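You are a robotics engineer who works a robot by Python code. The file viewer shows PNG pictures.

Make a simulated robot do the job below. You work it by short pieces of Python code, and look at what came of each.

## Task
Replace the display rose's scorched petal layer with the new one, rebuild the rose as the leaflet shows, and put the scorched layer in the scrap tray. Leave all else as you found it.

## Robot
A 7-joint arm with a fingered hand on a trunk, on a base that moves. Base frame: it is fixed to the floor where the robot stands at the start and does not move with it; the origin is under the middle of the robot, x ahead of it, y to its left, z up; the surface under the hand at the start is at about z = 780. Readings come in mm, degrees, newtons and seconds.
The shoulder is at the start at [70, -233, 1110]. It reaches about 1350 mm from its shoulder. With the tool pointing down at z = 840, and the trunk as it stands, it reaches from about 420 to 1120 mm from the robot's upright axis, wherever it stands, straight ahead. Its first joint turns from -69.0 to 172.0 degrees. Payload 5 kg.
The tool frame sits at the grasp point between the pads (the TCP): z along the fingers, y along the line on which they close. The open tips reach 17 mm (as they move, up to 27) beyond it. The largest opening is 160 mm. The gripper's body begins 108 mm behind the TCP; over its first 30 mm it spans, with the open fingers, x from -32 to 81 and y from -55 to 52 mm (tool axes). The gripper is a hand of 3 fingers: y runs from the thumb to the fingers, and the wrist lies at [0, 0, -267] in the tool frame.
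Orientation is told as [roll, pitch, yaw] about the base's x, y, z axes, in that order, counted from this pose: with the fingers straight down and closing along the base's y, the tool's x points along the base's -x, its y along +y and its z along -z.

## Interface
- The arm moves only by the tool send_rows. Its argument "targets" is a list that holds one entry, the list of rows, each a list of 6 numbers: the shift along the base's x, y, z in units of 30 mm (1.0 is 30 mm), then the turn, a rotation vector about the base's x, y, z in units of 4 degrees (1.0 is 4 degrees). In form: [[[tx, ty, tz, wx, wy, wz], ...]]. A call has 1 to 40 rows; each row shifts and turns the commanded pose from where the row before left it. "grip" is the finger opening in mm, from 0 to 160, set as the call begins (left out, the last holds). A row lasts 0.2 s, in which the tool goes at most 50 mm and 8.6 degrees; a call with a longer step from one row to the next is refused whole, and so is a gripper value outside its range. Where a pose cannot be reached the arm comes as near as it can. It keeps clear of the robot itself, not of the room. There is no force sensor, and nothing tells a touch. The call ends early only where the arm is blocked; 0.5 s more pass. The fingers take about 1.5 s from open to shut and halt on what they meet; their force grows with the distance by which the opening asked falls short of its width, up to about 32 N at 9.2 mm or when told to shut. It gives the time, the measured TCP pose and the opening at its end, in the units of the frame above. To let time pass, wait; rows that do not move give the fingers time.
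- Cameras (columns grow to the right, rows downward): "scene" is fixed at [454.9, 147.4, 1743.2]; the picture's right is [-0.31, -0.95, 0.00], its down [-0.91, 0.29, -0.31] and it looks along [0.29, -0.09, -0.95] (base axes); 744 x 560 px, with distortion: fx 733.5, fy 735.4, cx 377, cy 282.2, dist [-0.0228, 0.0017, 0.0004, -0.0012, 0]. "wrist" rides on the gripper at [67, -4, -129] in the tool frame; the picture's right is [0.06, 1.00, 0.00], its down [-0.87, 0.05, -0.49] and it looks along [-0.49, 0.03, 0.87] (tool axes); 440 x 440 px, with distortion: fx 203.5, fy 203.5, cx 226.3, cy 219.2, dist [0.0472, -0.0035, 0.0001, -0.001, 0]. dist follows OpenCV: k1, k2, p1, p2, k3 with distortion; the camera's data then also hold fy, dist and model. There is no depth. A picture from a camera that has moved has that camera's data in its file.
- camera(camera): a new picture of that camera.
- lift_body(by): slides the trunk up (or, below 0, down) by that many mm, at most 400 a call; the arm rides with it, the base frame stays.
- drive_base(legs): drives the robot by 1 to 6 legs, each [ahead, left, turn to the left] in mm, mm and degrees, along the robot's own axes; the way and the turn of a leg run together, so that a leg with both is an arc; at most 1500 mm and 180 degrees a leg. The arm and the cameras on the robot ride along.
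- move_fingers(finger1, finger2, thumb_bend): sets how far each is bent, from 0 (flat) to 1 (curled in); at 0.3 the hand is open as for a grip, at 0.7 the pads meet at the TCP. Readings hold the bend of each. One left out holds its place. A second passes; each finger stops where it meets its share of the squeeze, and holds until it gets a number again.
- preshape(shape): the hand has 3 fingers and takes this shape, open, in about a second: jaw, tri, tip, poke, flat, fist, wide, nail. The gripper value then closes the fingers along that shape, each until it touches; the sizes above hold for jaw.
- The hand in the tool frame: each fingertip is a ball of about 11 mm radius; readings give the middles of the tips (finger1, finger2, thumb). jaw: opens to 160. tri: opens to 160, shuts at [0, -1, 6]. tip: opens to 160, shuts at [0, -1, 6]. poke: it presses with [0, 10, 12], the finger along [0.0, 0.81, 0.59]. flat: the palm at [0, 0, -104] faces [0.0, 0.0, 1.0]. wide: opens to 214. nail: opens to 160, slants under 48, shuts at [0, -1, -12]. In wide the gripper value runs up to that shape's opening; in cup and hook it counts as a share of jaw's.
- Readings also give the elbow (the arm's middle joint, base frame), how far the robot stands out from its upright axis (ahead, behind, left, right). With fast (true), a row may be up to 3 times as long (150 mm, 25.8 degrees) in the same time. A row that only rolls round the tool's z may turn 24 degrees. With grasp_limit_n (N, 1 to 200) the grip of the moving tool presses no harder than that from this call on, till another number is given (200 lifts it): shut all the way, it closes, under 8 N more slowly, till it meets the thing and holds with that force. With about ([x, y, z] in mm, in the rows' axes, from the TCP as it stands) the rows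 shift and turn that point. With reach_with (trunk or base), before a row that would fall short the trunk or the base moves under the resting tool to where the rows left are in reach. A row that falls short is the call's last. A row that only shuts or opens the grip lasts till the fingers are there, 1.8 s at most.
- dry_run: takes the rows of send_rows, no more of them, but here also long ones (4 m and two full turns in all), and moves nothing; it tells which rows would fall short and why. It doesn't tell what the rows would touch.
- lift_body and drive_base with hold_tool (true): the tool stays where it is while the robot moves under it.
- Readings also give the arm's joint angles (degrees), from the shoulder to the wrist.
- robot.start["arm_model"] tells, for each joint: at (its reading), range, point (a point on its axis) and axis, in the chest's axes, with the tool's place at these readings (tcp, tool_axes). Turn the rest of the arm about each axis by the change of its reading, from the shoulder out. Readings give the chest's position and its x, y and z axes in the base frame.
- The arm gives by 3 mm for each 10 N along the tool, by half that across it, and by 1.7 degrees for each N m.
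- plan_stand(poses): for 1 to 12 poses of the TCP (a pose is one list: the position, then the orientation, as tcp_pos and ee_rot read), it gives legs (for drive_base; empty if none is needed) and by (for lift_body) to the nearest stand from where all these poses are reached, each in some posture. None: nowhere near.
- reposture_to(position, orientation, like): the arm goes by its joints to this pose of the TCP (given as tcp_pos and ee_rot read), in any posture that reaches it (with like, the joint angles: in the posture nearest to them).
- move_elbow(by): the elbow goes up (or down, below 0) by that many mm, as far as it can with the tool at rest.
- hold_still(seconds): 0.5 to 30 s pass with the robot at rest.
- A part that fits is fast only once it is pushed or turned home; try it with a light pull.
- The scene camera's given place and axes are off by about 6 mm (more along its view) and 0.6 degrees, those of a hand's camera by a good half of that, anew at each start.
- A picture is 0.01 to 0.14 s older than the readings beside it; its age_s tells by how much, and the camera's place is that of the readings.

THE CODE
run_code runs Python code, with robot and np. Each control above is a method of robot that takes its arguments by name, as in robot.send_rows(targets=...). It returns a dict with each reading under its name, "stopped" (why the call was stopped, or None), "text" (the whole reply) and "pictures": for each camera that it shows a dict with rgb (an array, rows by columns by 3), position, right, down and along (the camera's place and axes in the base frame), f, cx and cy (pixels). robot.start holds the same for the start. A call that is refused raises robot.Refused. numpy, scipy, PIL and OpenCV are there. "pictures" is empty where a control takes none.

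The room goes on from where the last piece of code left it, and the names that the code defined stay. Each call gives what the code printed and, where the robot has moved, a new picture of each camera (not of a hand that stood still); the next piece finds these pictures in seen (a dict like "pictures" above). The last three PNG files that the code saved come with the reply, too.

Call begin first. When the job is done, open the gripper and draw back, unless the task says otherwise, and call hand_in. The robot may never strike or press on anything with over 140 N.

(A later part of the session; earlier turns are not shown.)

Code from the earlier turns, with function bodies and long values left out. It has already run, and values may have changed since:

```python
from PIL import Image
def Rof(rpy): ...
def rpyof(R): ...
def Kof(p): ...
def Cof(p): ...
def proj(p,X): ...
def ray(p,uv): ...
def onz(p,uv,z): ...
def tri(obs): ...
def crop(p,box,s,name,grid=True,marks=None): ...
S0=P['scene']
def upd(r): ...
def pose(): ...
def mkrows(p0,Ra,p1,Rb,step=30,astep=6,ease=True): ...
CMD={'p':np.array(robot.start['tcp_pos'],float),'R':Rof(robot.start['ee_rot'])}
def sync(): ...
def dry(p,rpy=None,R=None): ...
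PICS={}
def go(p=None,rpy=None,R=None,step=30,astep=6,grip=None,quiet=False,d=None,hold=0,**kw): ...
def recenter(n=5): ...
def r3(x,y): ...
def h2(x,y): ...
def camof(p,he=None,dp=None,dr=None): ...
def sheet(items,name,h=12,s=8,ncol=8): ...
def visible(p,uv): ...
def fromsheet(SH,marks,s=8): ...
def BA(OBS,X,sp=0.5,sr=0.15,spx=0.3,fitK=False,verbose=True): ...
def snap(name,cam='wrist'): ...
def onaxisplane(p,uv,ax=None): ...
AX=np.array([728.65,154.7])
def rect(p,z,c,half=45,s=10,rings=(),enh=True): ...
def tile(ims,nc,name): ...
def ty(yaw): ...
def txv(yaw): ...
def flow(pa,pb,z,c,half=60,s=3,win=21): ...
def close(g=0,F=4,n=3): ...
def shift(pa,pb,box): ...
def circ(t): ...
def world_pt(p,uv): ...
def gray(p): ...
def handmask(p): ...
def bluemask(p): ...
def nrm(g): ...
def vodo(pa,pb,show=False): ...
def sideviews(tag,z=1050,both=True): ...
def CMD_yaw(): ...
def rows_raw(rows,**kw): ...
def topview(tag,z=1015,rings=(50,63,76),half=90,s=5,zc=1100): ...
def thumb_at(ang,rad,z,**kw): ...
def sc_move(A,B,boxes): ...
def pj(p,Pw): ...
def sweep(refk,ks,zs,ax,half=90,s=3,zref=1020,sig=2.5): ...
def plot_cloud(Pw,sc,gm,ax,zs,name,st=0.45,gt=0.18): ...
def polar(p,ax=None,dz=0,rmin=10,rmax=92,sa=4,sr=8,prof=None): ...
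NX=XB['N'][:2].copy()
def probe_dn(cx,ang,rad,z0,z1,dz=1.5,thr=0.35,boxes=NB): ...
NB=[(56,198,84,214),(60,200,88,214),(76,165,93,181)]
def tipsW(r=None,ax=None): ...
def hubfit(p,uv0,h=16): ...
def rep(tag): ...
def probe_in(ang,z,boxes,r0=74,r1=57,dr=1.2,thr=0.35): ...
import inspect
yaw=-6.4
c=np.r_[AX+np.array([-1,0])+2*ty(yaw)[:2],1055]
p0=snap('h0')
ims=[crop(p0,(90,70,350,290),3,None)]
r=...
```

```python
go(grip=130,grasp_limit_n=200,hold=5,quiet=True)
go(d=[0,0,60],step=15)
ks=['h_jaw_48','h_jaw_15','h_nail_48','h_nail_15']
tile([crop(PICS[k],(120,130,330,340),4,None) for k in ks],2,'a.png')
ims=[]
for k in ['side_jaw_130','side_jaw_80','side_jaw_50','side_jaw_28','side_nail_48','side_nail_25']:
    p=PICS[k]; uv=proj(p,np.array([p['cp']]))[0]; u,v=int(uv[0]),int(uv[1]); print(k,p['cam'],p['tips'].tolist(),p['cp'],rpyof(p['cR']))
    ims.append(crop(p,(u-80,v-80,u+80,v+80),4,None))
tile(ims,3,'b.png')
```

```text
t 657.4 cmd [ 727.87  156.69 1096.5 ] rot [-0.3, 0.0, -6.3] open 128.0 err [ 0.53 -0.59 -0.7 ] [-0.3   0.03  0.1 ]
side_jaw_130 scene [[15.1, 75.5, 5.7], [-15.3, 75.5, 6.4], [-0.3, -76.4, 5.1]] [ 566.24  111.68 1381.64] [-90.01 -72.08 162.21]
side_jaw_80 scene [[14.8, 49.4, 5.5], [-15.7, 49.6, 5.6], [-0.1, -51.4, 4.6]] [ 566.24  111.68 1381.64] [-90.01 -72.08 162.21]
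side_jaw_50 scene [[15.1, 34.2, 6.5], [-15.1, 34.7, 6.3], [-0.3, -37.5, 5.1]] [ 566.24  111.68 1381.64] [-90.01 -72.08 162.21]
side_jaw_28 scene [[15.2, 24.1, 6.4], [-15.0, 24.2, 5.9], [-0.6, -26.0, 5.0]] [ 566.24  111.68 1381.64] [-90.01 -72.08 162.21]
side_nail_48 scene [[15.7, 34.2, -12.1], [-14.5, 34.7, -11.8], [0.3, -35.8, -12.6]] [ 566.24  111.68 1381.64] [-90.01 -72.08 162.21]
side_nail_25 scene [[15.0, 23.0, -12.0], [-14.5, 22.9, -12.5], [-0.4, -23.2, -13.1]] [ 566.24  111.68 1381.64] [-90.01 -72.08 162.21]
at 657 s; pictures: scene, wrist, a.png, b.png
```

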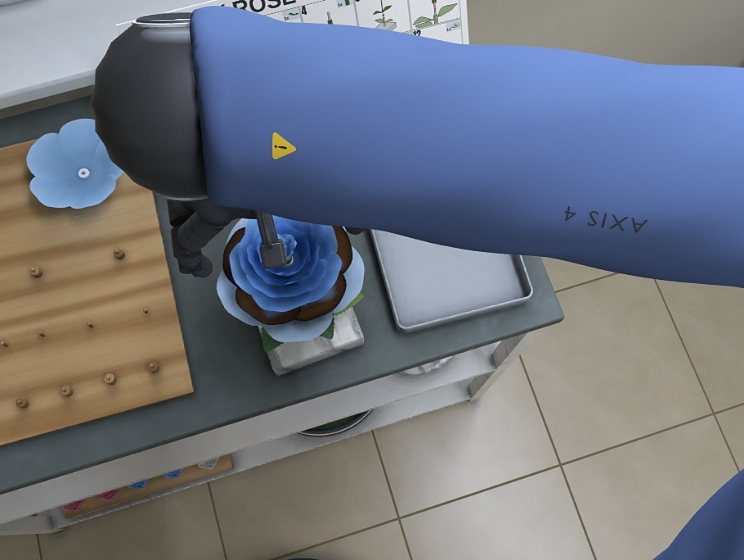

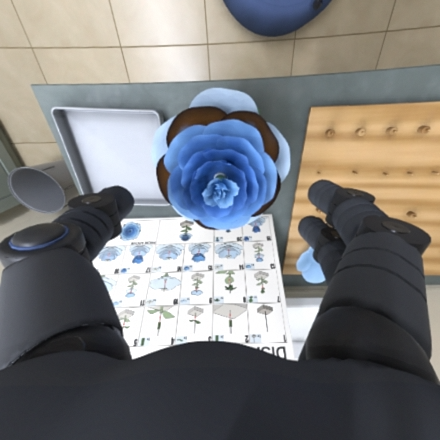

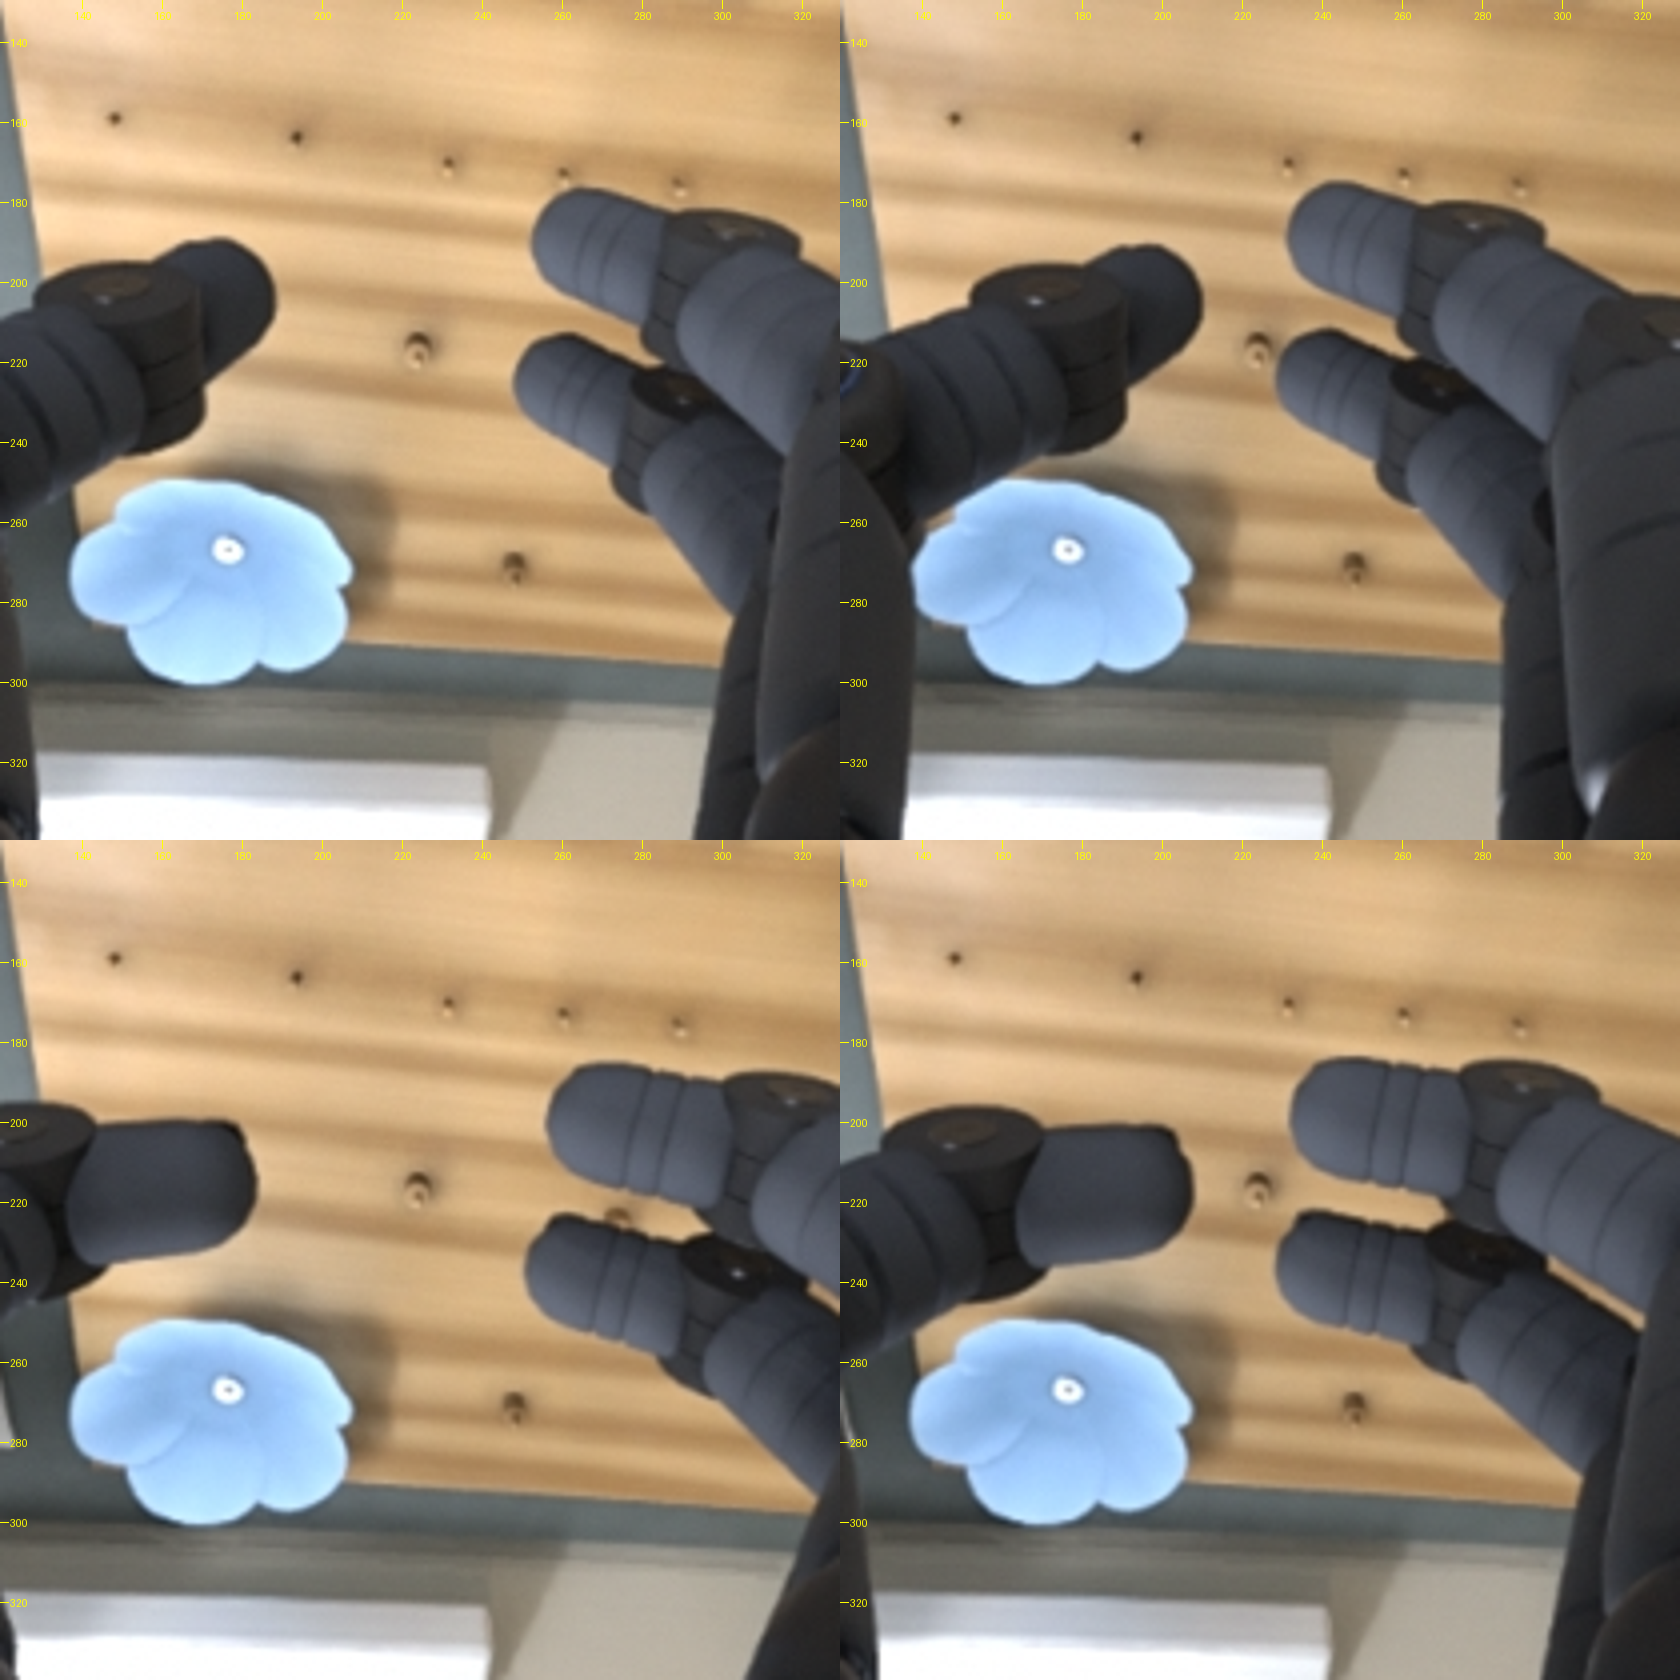

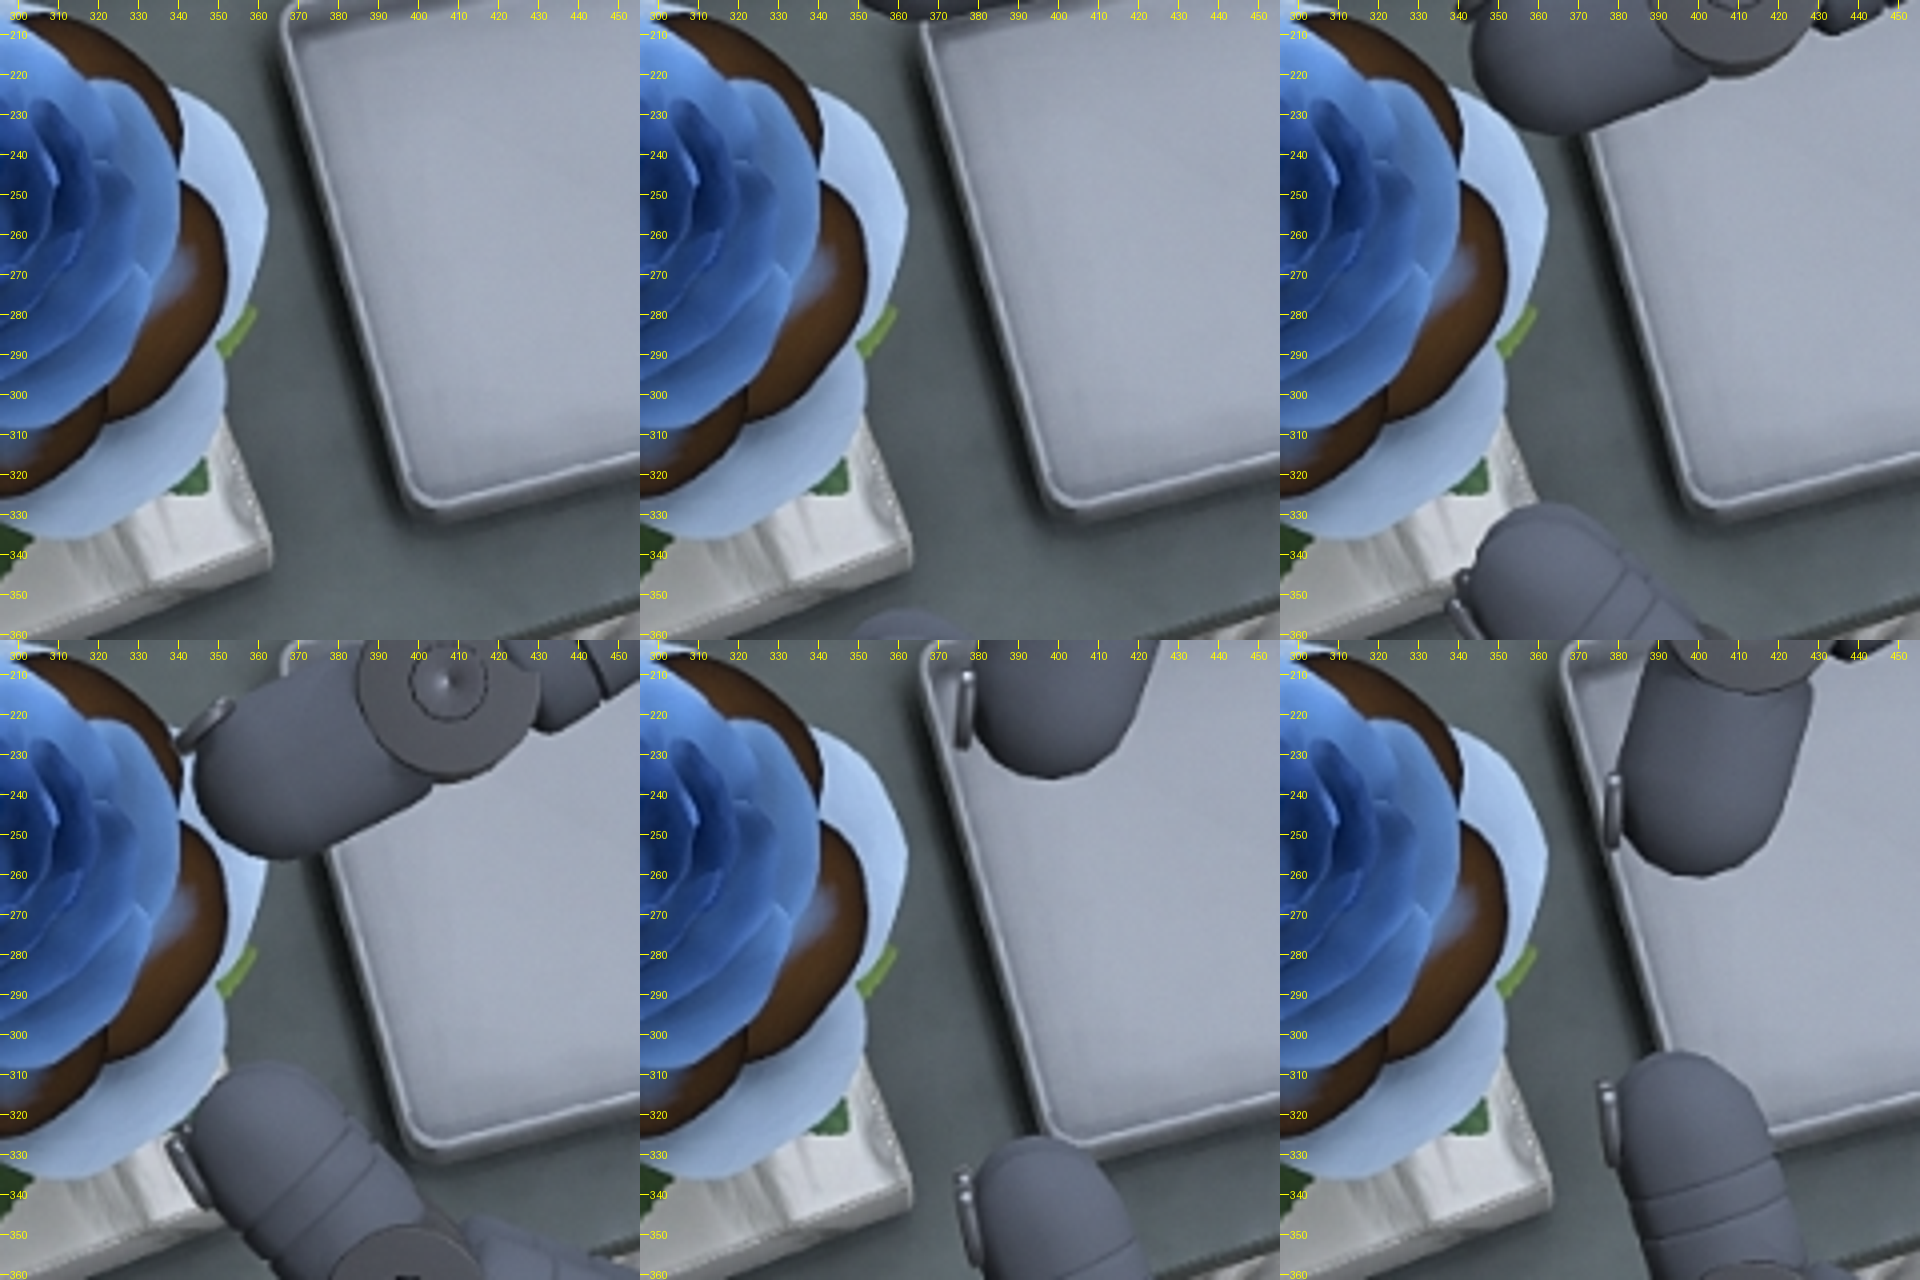

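```python
ks=['bud_d1076','bud_d1072','bud_d1070','bud_d1068','bud_g','bud_l0','bud_l1','bud_l2','bud_d','bud_g2','bud_m0','bud_m1','bud_m2','bud_o','pr1079','pr1076.5','pr1074','pr1071.5','pr1069.5','ref','g','x0','x1','x2','x3','x4','x5','x6','g2','tw1','after1','a0','a1','a2','a3','a4','L3p1026','L3p1022','L3p1018.5','y0','y1','y2','y3','y4','d1070','d1068','d1066','Ng134','Ng128','Ng122','Ng117','NF3','NF4.5','Ng']
for k in ks:
    p=PICS[k]; Wp=p['cp']+p['tips']@p['cR'].T; ax=NX if k[0]=='N' else AX; d=Wp[:,:2]-ax
    print('%-10s'%k,'yaw %.0f'%rpyof(p['cR'])[2],'cz %.1f'%p['cp'][2],'dz %.1f'%(p['tcp'][2]-p['cp'][2]),'ang',(np.degrees(np.arctan2(d[:,1],d[:,0]))%360).round(0),'r',np.hypot(*d.T).round(1),'z',Wp[:,2].round(1),'R %.1f'%circ(p['tips'])[1])
tile([crop(PICS[k],(150,150,290,290),4,None) for k in ['ref','g','x1','x3','x6','tw1']],3,'a.png')
```

```text
bud_d1076  yaw 3 cz 1076.0 dz -0.9 ang [124.  63. 273.] r [30.4 29.6 32.2] z [1069.7 1070.2 1070.3] R 31.0
bud_d1072  yaw 3 cz 1072.0 dz -0.4 ang [124.  63. 273.] r [30.4 29.6 32.2] z [1065.7 1066.2 1066.3] R 31.0
bud_d1070  yaw 3 cz 1070.0 dz 0.0 ang [124.  63. 273.] r [30.4 29.6 32.2] z [1063.7 1064.2 1064.3] R 31.0
bud_d1068  yaw 3 cz 1068.0 dz -0.2 ang [123.  63. 273.] r [30.  29.6 32.2] z [1062.2 1062.2 1062.3] R 30.9
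bud_g      yaw 3 cz 1068.5 dz 0.9 ang [133.  53. 273.] r [24.  23.2 21.1] z [1062.8 1062.5 1064.4] R 22.6
bud_l0     yaw 3 cz 1071.0 dz 1.0 ang [135.  49. 273.] r [22.7 21.5 21.1] z [1065.7 1065.4 1066.9] R 21.7
bud_l1     yaw 3 cz 1073.5 dz -0.7 ang [138.  47. 274.] r [20.7 20.6 19.8] z [1067.4 1069.  1069.4] R 20.3
bud_l2     yaw 3 cz 1076.0 dz 0.5 ang [140.  42. 272.] r [20.  19.8 17.9] z [1069.9 1069.8 1071.9] R 19.1
bud_d      yaw 3 cz 1069.3 dz -0.6 ang [124.  61. 272.] r [28.2 27.9 30.4] z [1062.7 1063.2 1064.1] R 29.1
bud_g2     yaw 3 cz 1069.3 dz 0.5 ang [131.  55. 273.] r [24.3 23.6 21.6] z [1063.2 1064.  1065.4] R 22.9
bud_m0     yaw 3 cz 1071.3 dz -0.1 ang [131.  55. 273.] r [24.3 23.6 21.6] z [1065.2 1066.  1067.4] R 22.9
bud_m1     yaw 3 cz 1073.3 dz 0.2 ang [140.  44. 276.] r [20.4 19.6 15.1] z [1068.6 1068.9 1070.7] R 18.1
bud_m2     yaw 3 cz 1075.3 dz -1.5 ang [139.  44. 276.] r [19.9 19.6 14.2] z [1070.5 1070.9 1073.6] R 17.6
bud_o      yaw 3 cz 1075.3 dz -0.3 ang [126.  64. 273.] r [29.  29.1 31.5] z [1068.8 1069.1 1069.9] R 30.2
pr1079     yaw 3 cz 1079.0 dz -0.2 ang [144.  38. 275.] r [18.9 18.8 17.5] z [1071.7 1073.2 1074.2] R 18.4
pr1076.5   yaw 3 cz 1076.5 dz 0.1 ang [137.  47. 272.] r [20.9 21.  22.7] z [1069.5 1070.3 1071.3] R 21.7
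pr1074     yaw 3 cz 1074.0 dz -0.4 ang [135.  48. 273.] r [22.1 21.9 24.3] z [1066.7 1067.  1069.4] R 23.0
pr1071.5   yaw 3 cz 1071.5 dz 0.3 ang [134.  38. 272.] r [22.4 18.5 24.7] z [1066.3 1064.5 1066.8] R 22.5
pr1069.5   yaw 3 cz 1069.5 dz 0.5 ang [133.  33. 273.] r [24.6 17.5 26. ] z [1063.8 1063.7 1065. ] R 23.9
ref        yaw -28 cz 1076.0 dz -0.7 ang [ 95.  28. 241.] r [26.7 26.8 29.2] z [1070.1 1070.  1071.6] R 27.9
g          yaw -4 cz 1030.0 dz -1.1 ang [105.  70. 266.] r [47.4 53.1 48.5] z [1022.  1023.1 1025.6] R 50.4
x0         yaw 3 cz 1074.8 dz -1.7 ang [134.  47. 272.] r [22.6 21.2 19.5] z [1068.8 1069.4 1071.3] R 20.9
x1         yaw 3 cz 1071.5 dz -0.3 ang [134.  55. 274.] r [22.9 22.1 21.7] z [1064.7 1067.1 1066.9] R 22.2
x2         yaw 3 cz 1072.5 dz -0.8 ang [134.  49. 274.] r [22.9 21.9 21.7] z [1065.7 1066.5 1067.9] R 22.1
x3         yaw 3 cz 1073.5 dz -1.4 ang [134.  49. 274.] r [22.9 21.9 21.7] z [1066.7 1067.5 1068.9] R 22.1
x4         yaw 3 cz 1074.5 dz -2.5 ang [135.  49. 274.] r [21.9 21.9 21.7] z [1068.5 1068.5 1069.9] R 21.8
x5         yaw 3 cz 1075.5 dz 0.1 ang [135.  50. 273.] r [21.9 21.4 20. ] z [1069.5 1069.7 1071.5] R 20.9
x6         yaw 3 cz 1076.5 dz -1.5 ang [138.  50. 273.] r [21.6 21.4 20. ] z [1071.6 1070.7 1072.5] R 20.9
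g2         yaw 3 cz 1068.8 dz 1.2 ang [131.  51. 274.] r [23.8 23.2 21.4] z [1063.4 1063.8 1064.9] R 22.6
tw1        yaw 11 cz 1074.8 dz 1.7 ang [149.  54. 281.] r [19.1 20.4 17.5] z [1070.6 1068.3 1072.1] R 18.9
after1     yaw 3 cz 1076.5 dz -0.4 ang [127.  59. 273.] r [26.3 27.7 30.2] z [1070.8 1070.6 1071.3] R 28.5
a0         yaw -17 cz 1068.6 dz -0.9 ang [109.  37. 254.] r [25.8 25.4 29.2] z [1063.1 1061.9 1063.2] R 27.2
a1         yaw -17 cz 1068.6 dz 2.0 ang [113.  34. 252.] r [22.4 23.8 19.9] z [1062.3 1062.4 1064.9] R 21.8
a2         yaw -17 cz 1072.1 dz 1.2 ang [118.  30. 253.] r [21.6 22.1 18.4] z [1066.1 1067.3 1069.3] R 20.4
a3         yaw 3 cz 1069.0 dz -0.4 ang [130.  55. 273.] r [24.5 24.9 26.6] z [1062.  1063.6 1063.8] R 25.5
a4         yaw 3 cz 1069.0 dz 1.6 ang [145.  44. 273.] r [19.6 19.8 21.2] z [1063.  1062.6 1064.6] R 20.3
L3p1026    yaw -9 cz 1026.0 dz -1.2 ang [ 96.  67. 261.] r [60.1 59.5 61.5] z [1019.9 1020.1 1022.4] R 60.6
L3p1022    yaw -9 cz 1022.0 dz -1.4 ang [ 95.  66. 261.] r [58.2 60.1 61.4] z [1015.7 1016.7 1017.3] R 60.4
L3p1018.5  yaw -9 cz 1018.5 dz -0.5 ang [ 94.  68. 261.] r [63.  64.7 63.7] z [1012.3 1012.  1014.2] R 63.9
y0         yaw -4 cz 1032.0 dz -2.7 ang [103.  70. 266.] r [48.6 53.1 48.5] z [1025.6 1025.1 1027.6] R 50.3
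y1         yaw -4 cz 1034.0 dz -2.3 ang [106.  70. 266.] r [46.9 53.1 49.7] z [1026.  1027.7 1028.7] R 51.0
y2         yaw -4 cz 1036.0 dz -4.2 ang [105.  70. 266.] r [48.5 53.9 49.7] z [1029.1 1029.9 1030.7] R 51.3
y3         yaw -4 cz 1031.0 dz 1.2 ang [106.  70. 266.] r [47.  53.9 51.3] z [1023.9 1024.9 1025.8] R 52.3
y4         yaw -4 cz 1031.0 dz 0.3 ang [ 98.  75. 266.] r [75.5 76.2 76.4] z [1024.3 1024.1 1026. ] R 76.2
d1070      yaw -28 cz 1070.0 dz -2.0 ang [ 95.  28. 241.] r [26.7 26.8 29.2] z [1064.1 1064.  1065.6] R 27.9
d1068      yaw -28 cz 1068.0 dz -0.8 ang [ 95.  28. 241.] r [26.7 26.8 29.2] z [1062.1 1062.  1063.6] R 27.9
d1066      yaw -28 cz 1066.0 dz 0.5 ang [ 95.  29. 242.] r [28.2 28.3 28.8] z [1059.2 1060.2 1061.7] R 28.5
Ng134      yaw 33 cz 833.0 dz -1.3 ang [134. 112. 303.] r [84.1 83.1 75.3] z [826.1 826.2 828.2] R 79.5
Ng128      yaw 33 cz 833.0 dz -1.3 ang [134. 112. 303.] r [78.7 79.6 72.5] z [827.5 827.  828.1] R 75.9
Ng122      yaw 33 cz 833.0 dz -1.4 ang [134. 112. 303.] r [77.2 75.9 69.2] z [826.8 826.7 828.3] R 73.0
Ng117      yaw 33 cz 833.0 dz -1.3 ang [134. 112. 303.] r [77.2 75.9 69.1] z [826.8 826.7 827.7] R 72.9
NF3        yaw 33 cz 833.0 dz -1.3 ang [135. 111. 303.] r [76.1 75.  67.9] z [826.2 826.  828. ] R 71.8
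NF4.5      yaw 33 cz 833.0 dz -1.3 ang [134. 111. 303.] r [75.2 75.7 67.9] z [827.4 826.6 828. ] R 71.7
Ng         yaw 33 cz 833.0 dz -1.3 ang [134. 111. 303.] r [75.2 75.7 67.9] z [827.4 826.6 828. ] R 71.7
at 657 s; pictures: a.png
```

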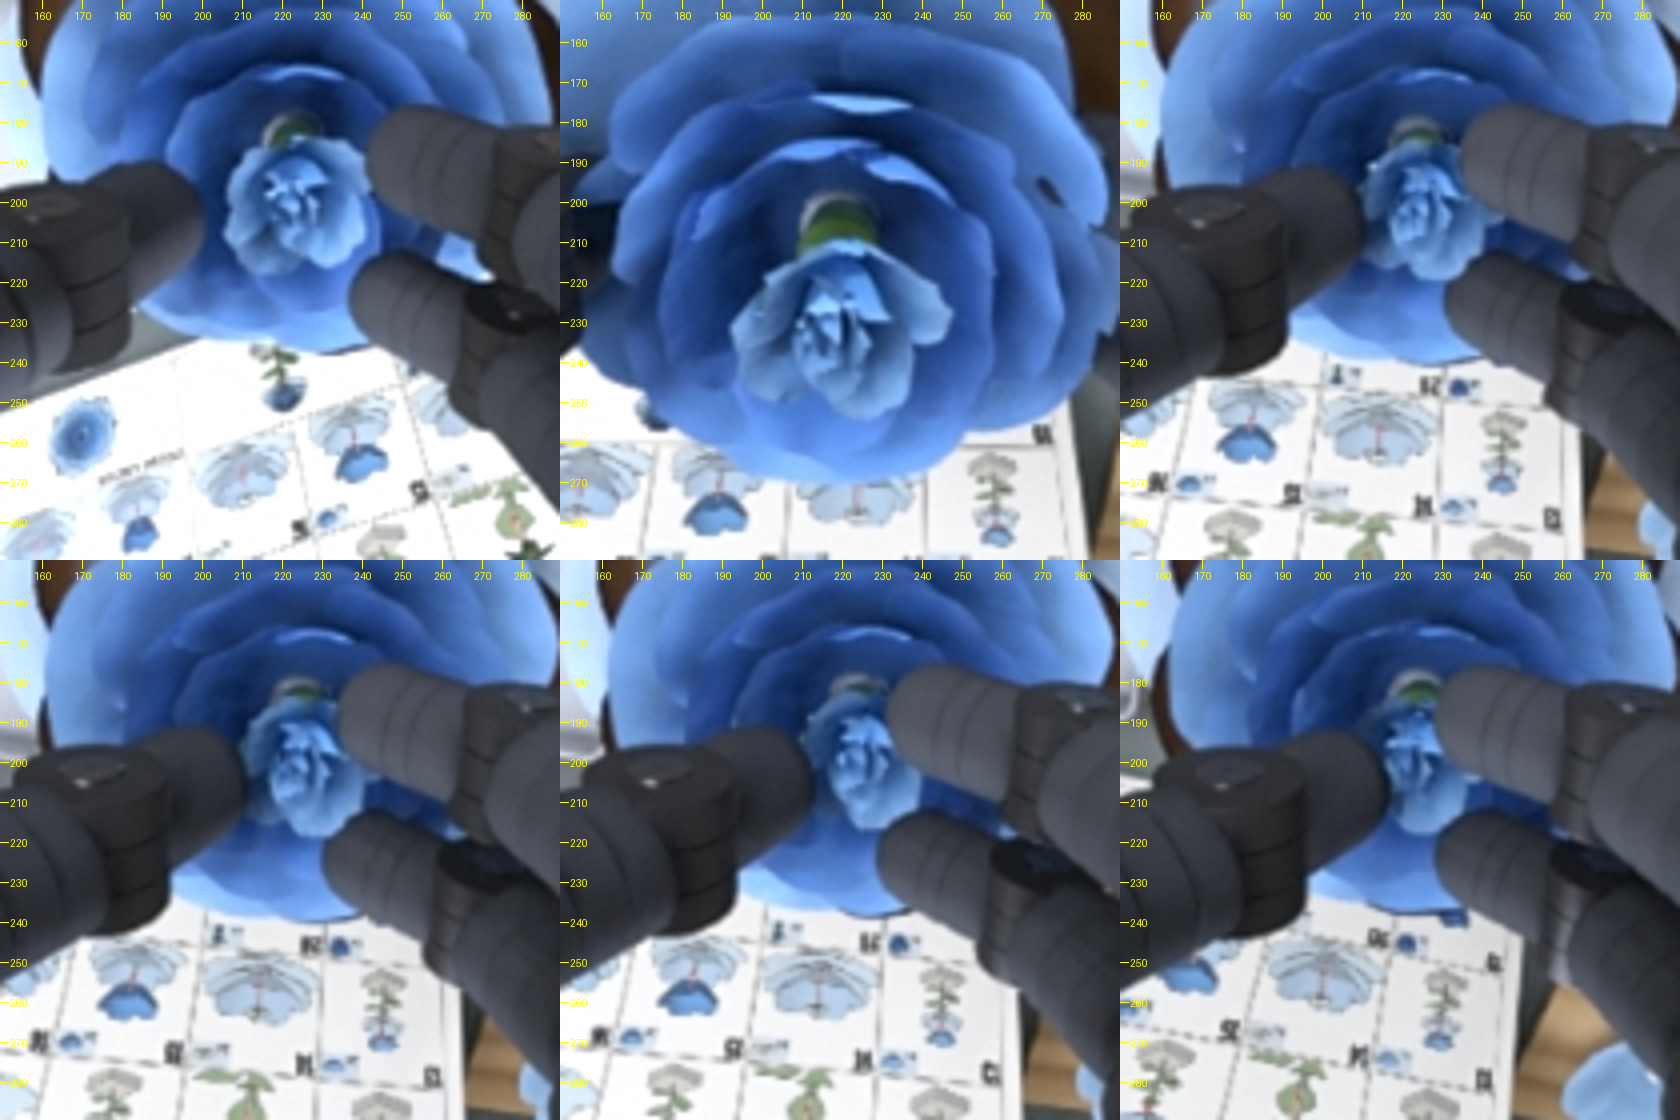

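```python
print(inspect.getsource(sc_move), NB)
go([728,157,1135],[0,0,-2],grip=160,quiet=True)
go([1023,395,1135],quiet=True,step=45)
r=go([1023,410,880],step=30,hold=2)
print(r['fingertips'])
s=snap('tmp','scene'); crop(s,(0,90,200,260),5,'a.png')
```

```text
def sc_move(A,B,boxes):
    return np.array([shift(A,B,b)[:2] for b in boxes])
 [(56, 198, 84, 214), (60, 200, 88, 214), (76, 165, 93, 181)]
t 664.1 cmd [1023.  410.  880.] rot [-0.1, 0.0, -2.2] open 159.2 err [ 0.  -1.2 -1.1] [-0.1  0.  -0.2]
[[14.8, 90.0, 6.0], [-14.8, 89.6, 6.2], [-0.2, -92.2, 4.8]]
at 664 s; pictures: scene, wrist, a.png
```

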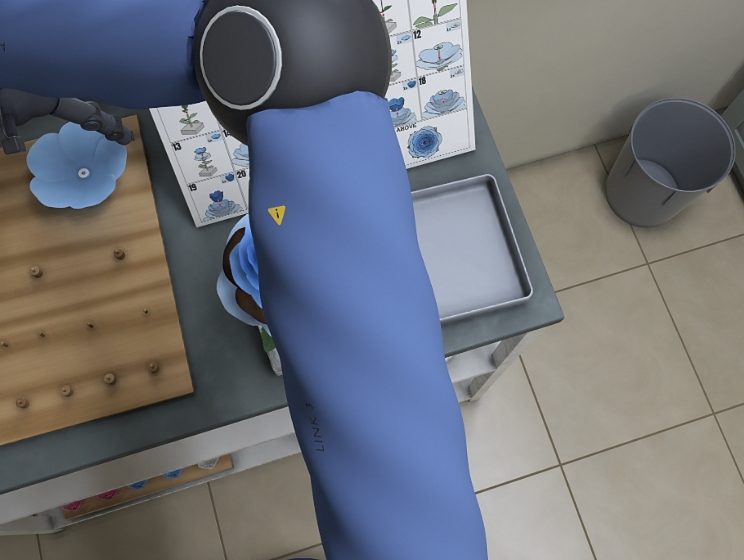

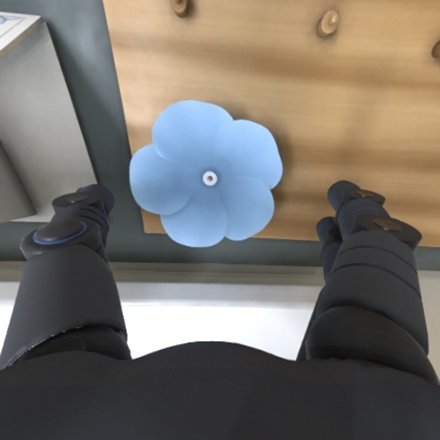

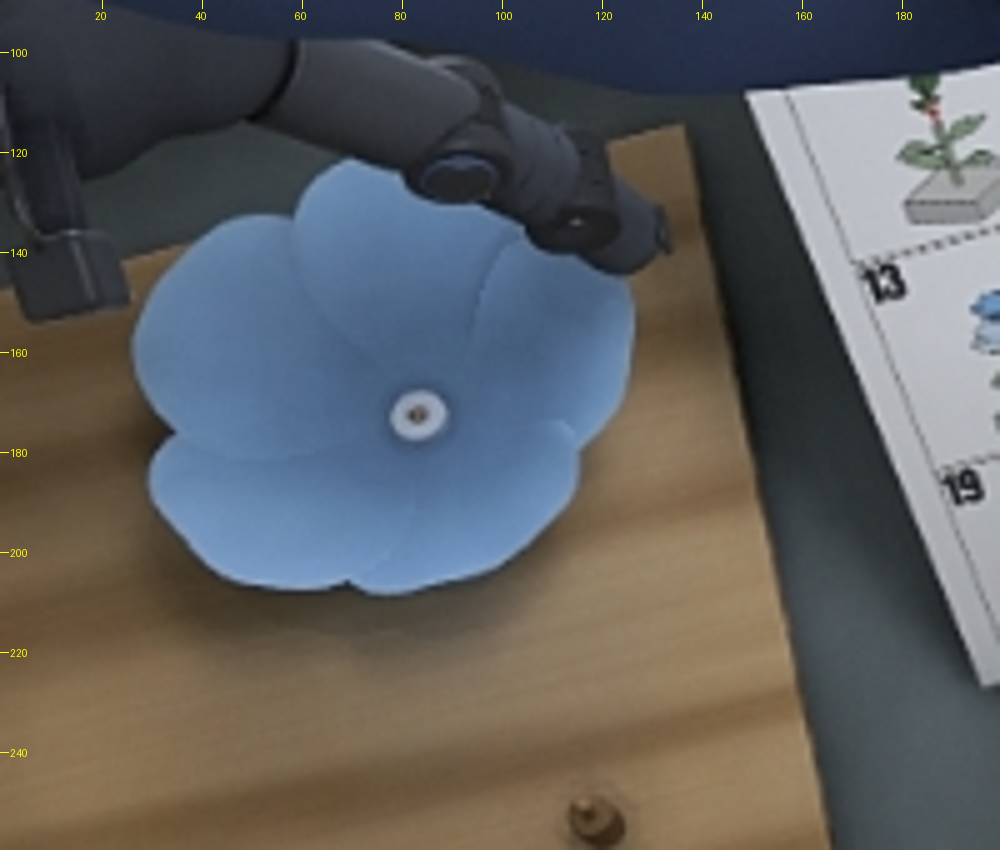

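```python
TH160=np.array([0,-92.1,4.9])
BX=[(40,192,84,213),(22,140,45,185),(76,165,93,181),(92,185,118,208)]
def probeL(ang,a,b,cx=NX,boxes=BX,thr=0.3,st=1.0,TH_=TH160):
    u=np.array([np.cos(np.radians(ang)),np.sin(np.radians(ang))]); off=CMD['R']@TH_
    P=lambda q: np.r_[cx+q[0]*u,q[1]]-off
    a=np.array(a,float);b=np.array(b,float); n=int(np.linalg.norm(b-a)/st)
    go(P(a),step=10,hold=1,quiet=True); A=snap('spA','scene'); hit=None; ms=[]
    for i in range(1,n+1):
        q=a+(b-a)*i/n; go(P(q),step=5,quiet=True); B=snap('spB','scene'); m=sc_move(A,B,boxes); v=np.sort(np.hypot(*m.T))[-2]; ms.append(round(v,2))
        if v>thr: hit=q; break
    print(ang,a,'->',b,'hit',hit,ms[-4:],m.ravel().round(1))
    go(P(a),step=8,quiet=True); return hit
for z in [840,835,830,825]:
    probeL(268,(86,z),(68 if z<840 else 62,z))
for r_ in [76,70,64,58]:
    go(d=[0,0,0],quiet=True)
    if r_==76: go([CMD['p'][0],CMD['p'][1],860],quiet=True)
    probeL(268,(r_,852),(r_,830))
```

```text
268 [ 86. 840.] -> [ 62. 840.] hit [ 79. 840.] [np.float64(0.06), np.float64(0.06), np.float64(0.06), np.float64(0.3)] [-0.1  0.1 -4.3  1.9 -0.3  0.1 -0.2  0. ]
268 [ 86. 835.] -> [ 68. 835.] hit [ 80. 835.] [np.float64(0.09), np.float64(0.07), np.float64(0.09), np.float64(0.44)] [-0.2 -0.  -4.1  1.8 -0.1 -0.  -0.4  0.2]
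268 [ 86. 830.] -> [ 68. 830.] hit [ 80. 830.] [np.float64(0.09), np.float64(0.09), np.float64(0.24), np.float64(0.82)] [-0.4  0.2 -4.2  1.7 -0.1 -0.  -0.8  0.2]
268 [ 86. 825.] -> [ 68. 825.] hit [ 82. 825.] [np.float64(0.05), np.float64(0.06), np.float64(0.07), np.float64(0.51)] [-0.2  0.2 -3.6  1.4 -0.  -0.  -0.5  0.1]
268 [ 76. 852.] -> [ 76. 830.] hit [ 76. 842.] [np.float64(0.07), np.float64(0.07), np.float64(0.17), np.float64(0.5)] [ 0.5 -0.2  0.2 -0.1  0.  -0.   0.5  0.2]
268 [ 70. 852.] -> [ 70. 830.] hit [ 70. 846.] [np.float64(0.04), np.float64(0.06), np.float64(0.06), np.float64(0.54)] [ 0.5 -0.3  0.4 -0.4 -0.  -0.1  0.5  0. ]
268 [ 64. 852.] -> [ 64. 830.] hit [ 64. 845.] [np.float64(0.06), np.float64(0.07), np.float64(0.25), np.float64(0.6)] [ 0.3 -0.6 -0.  -0.5  0.  -0.1  0.5 -0.3]
268 [ 58. 852.] -> [ 58. 830.] hit [ 58. 843.] [np.float64(0.05), np.float64(0.13), np.float64(0.11), np.float64(0.58)] [ 0.4 -0.4  0.  -0.4  0.1 -0.1  0.7 -0. ]
at 706 s; pictures: scene, wrist
```

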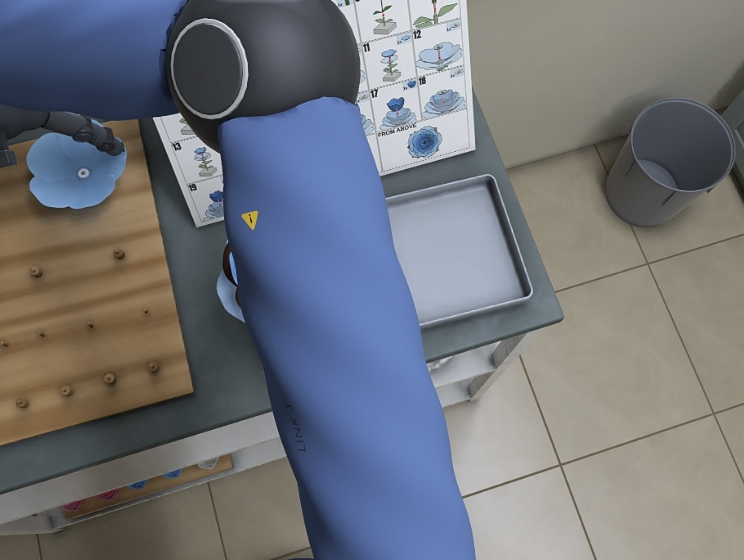

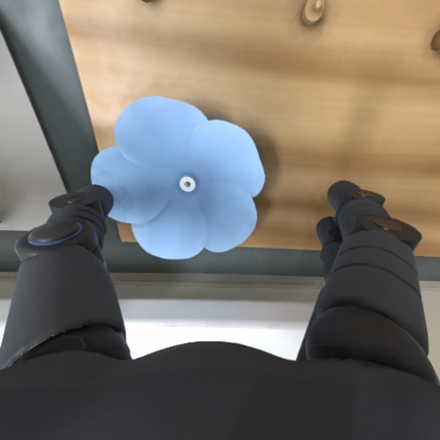

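```python
go([CMD['p'][0],CMD['p'][1],900],quiet=True)
go([1000,410,1135],step=45,quiet=True)
go([790,155,1135],[0,0,0],step=45,quiet=True)
go([790,155,1110],[0,0,0],hold=2)
p=snap('tc_i'); polar(p).save('a.png'); rect(p,1020,AX,95,5,(50,63,76),enh=False).save('b.png')
```

```text
t 713.3 cmd [ 790.  155. 1110.] rot [-0.3, 0.1, -0.1] open 158.2 err [ 0.2  1.5 -1.1] [-0.3  0.1 -0.1]
at 713 s; pictures: scene, wrist, a.png, b.png
```

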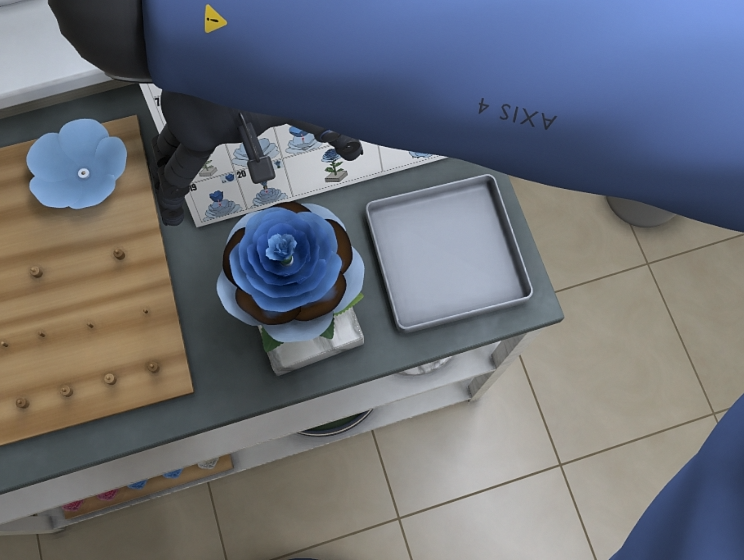

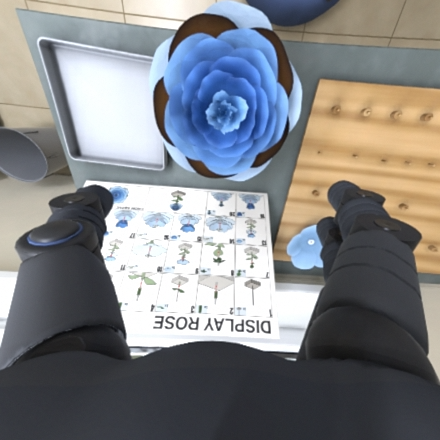

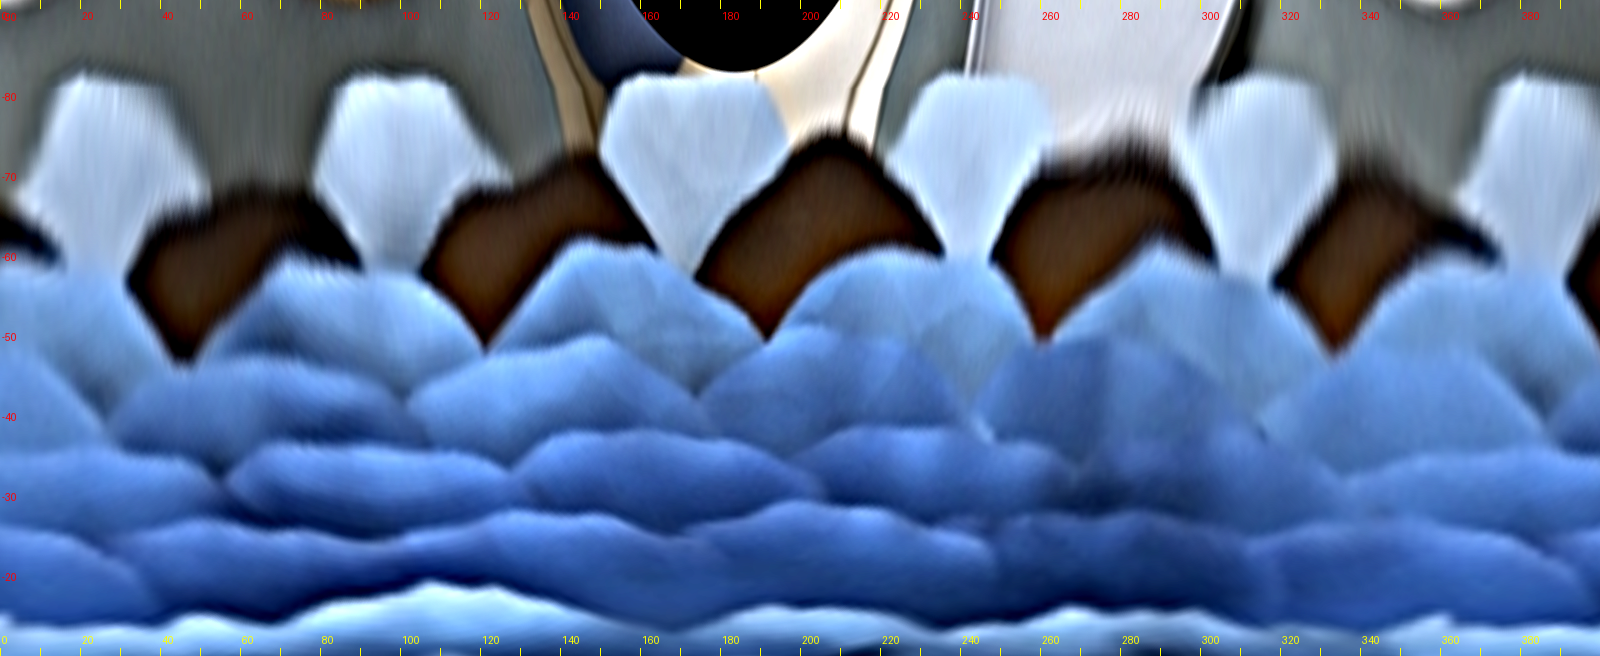

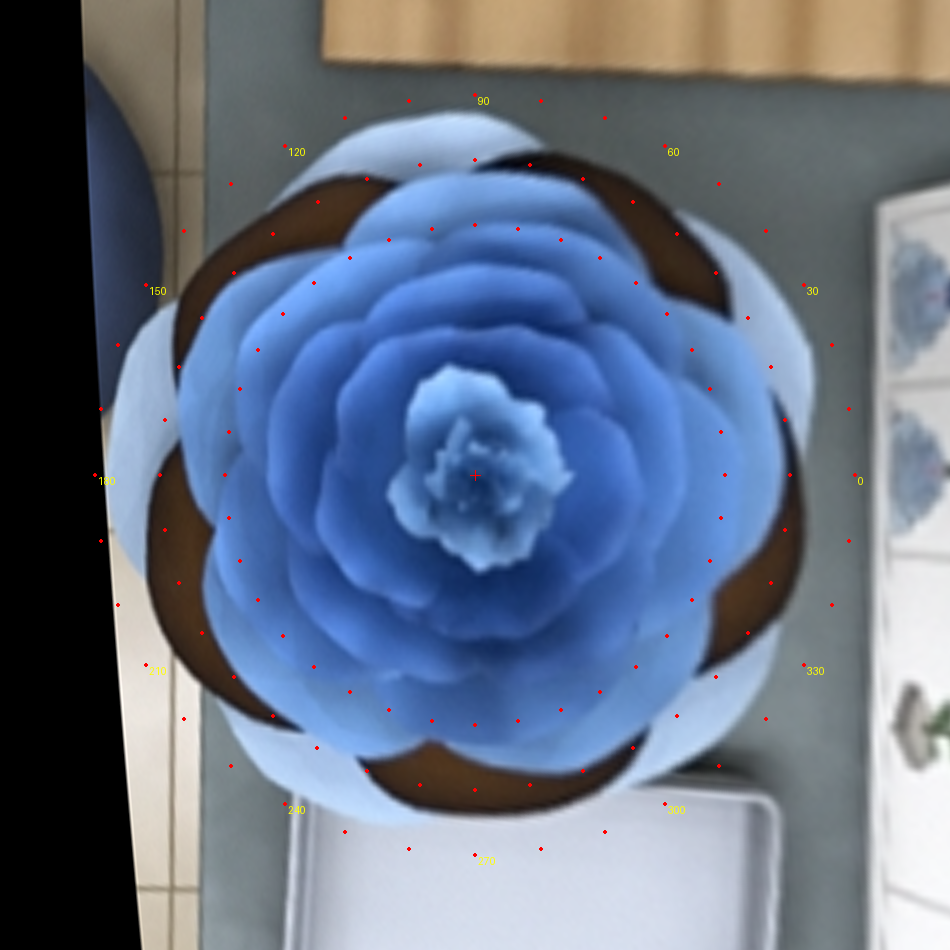

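```python
yaw=-30
c=AX+np.array([-1.0,0])+5*ty(yaw)[:2]
go([c[0],c[1],1100],[0,0,yaw],grip=140,hold=3,grasp_limit_n=200,quiet=True)
go([c[0],c[1],1030],step=15,quiet=True); pa=snap('k_a')
go([c[0],c[1],1009],step=5,hold=1); pb=snap('k_b'); print(tipsW().round(1).tolist(),vodo(pa,pb)[0].round(2))
c=AX+np.array([-1.0,0])+3*ty(yaw)[:2]
go([c[0],c[1],1008],step=2,grip=131,grasp_limit_n=2,hold=4); pc=snap('k_c'); print(tipsW().round(1).tolist(),vodo(pa,pc)[0].round(2))
ims=[crop(p,(70,50,370,290),3,None) for p in (pb,pc)]
for g in [126,122]:
    r=go(grip=g,grasp_limit_n=2,hold=5,quiet=True); p=snap('k%d'%g); print(g,r['opening'],tipsW().round(1).tolist(),shift(pc,p,(170,90,270,125)).round(2))
    ims.append(crop(p,(70,50,370,290),3,None))
tile(ims,2,'a.png')
```

```text
t 717.8 cmd [ 730.15  159.03 1009.  ] rot [-0.2, 0.1, -29.7] open 139.6 err [ 0.25 -0.13 -0.1 ] [-0.12  0.19  0.3 ]
[[70.6, 85.9, 1003.4], [50.3, 85.1, 1002.1], [239.5, 77.2, 1004.0]] [-0.51  0.88 -0.27  0.07 -0.02  0.09]
t 719.4 cmd [ 729.15  157.3  1008.  ] rot [-0.2, 0.1, -29.7] open 131.0 err [-0.05 -0.4  -0.8 ] [-0.12  0.19  0.3 ]
[[71.0, 80.1, 1002.2], [49.9, 79.7, 1001.5], [239.3, 75.2, 1003.0]] [-0.42  1.11 -0.94  0.09 -0.02  0.11]
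126 126.7 [[71.5, 78.0, 1001.1], [50.2, 77.6, 1001.6], [239.6, 72.9, 1002.7]] [ 0.85 -0.24  1.  ]
122 122.5 [[72.4, 75.0, 1002.0], [49.3, 76.5, 1002.1], [239.0, 70.0, 1002.9]] [ 0.45 -0.15  1.  ]
at 723 s; pictures: scene, wrist, a.png
```

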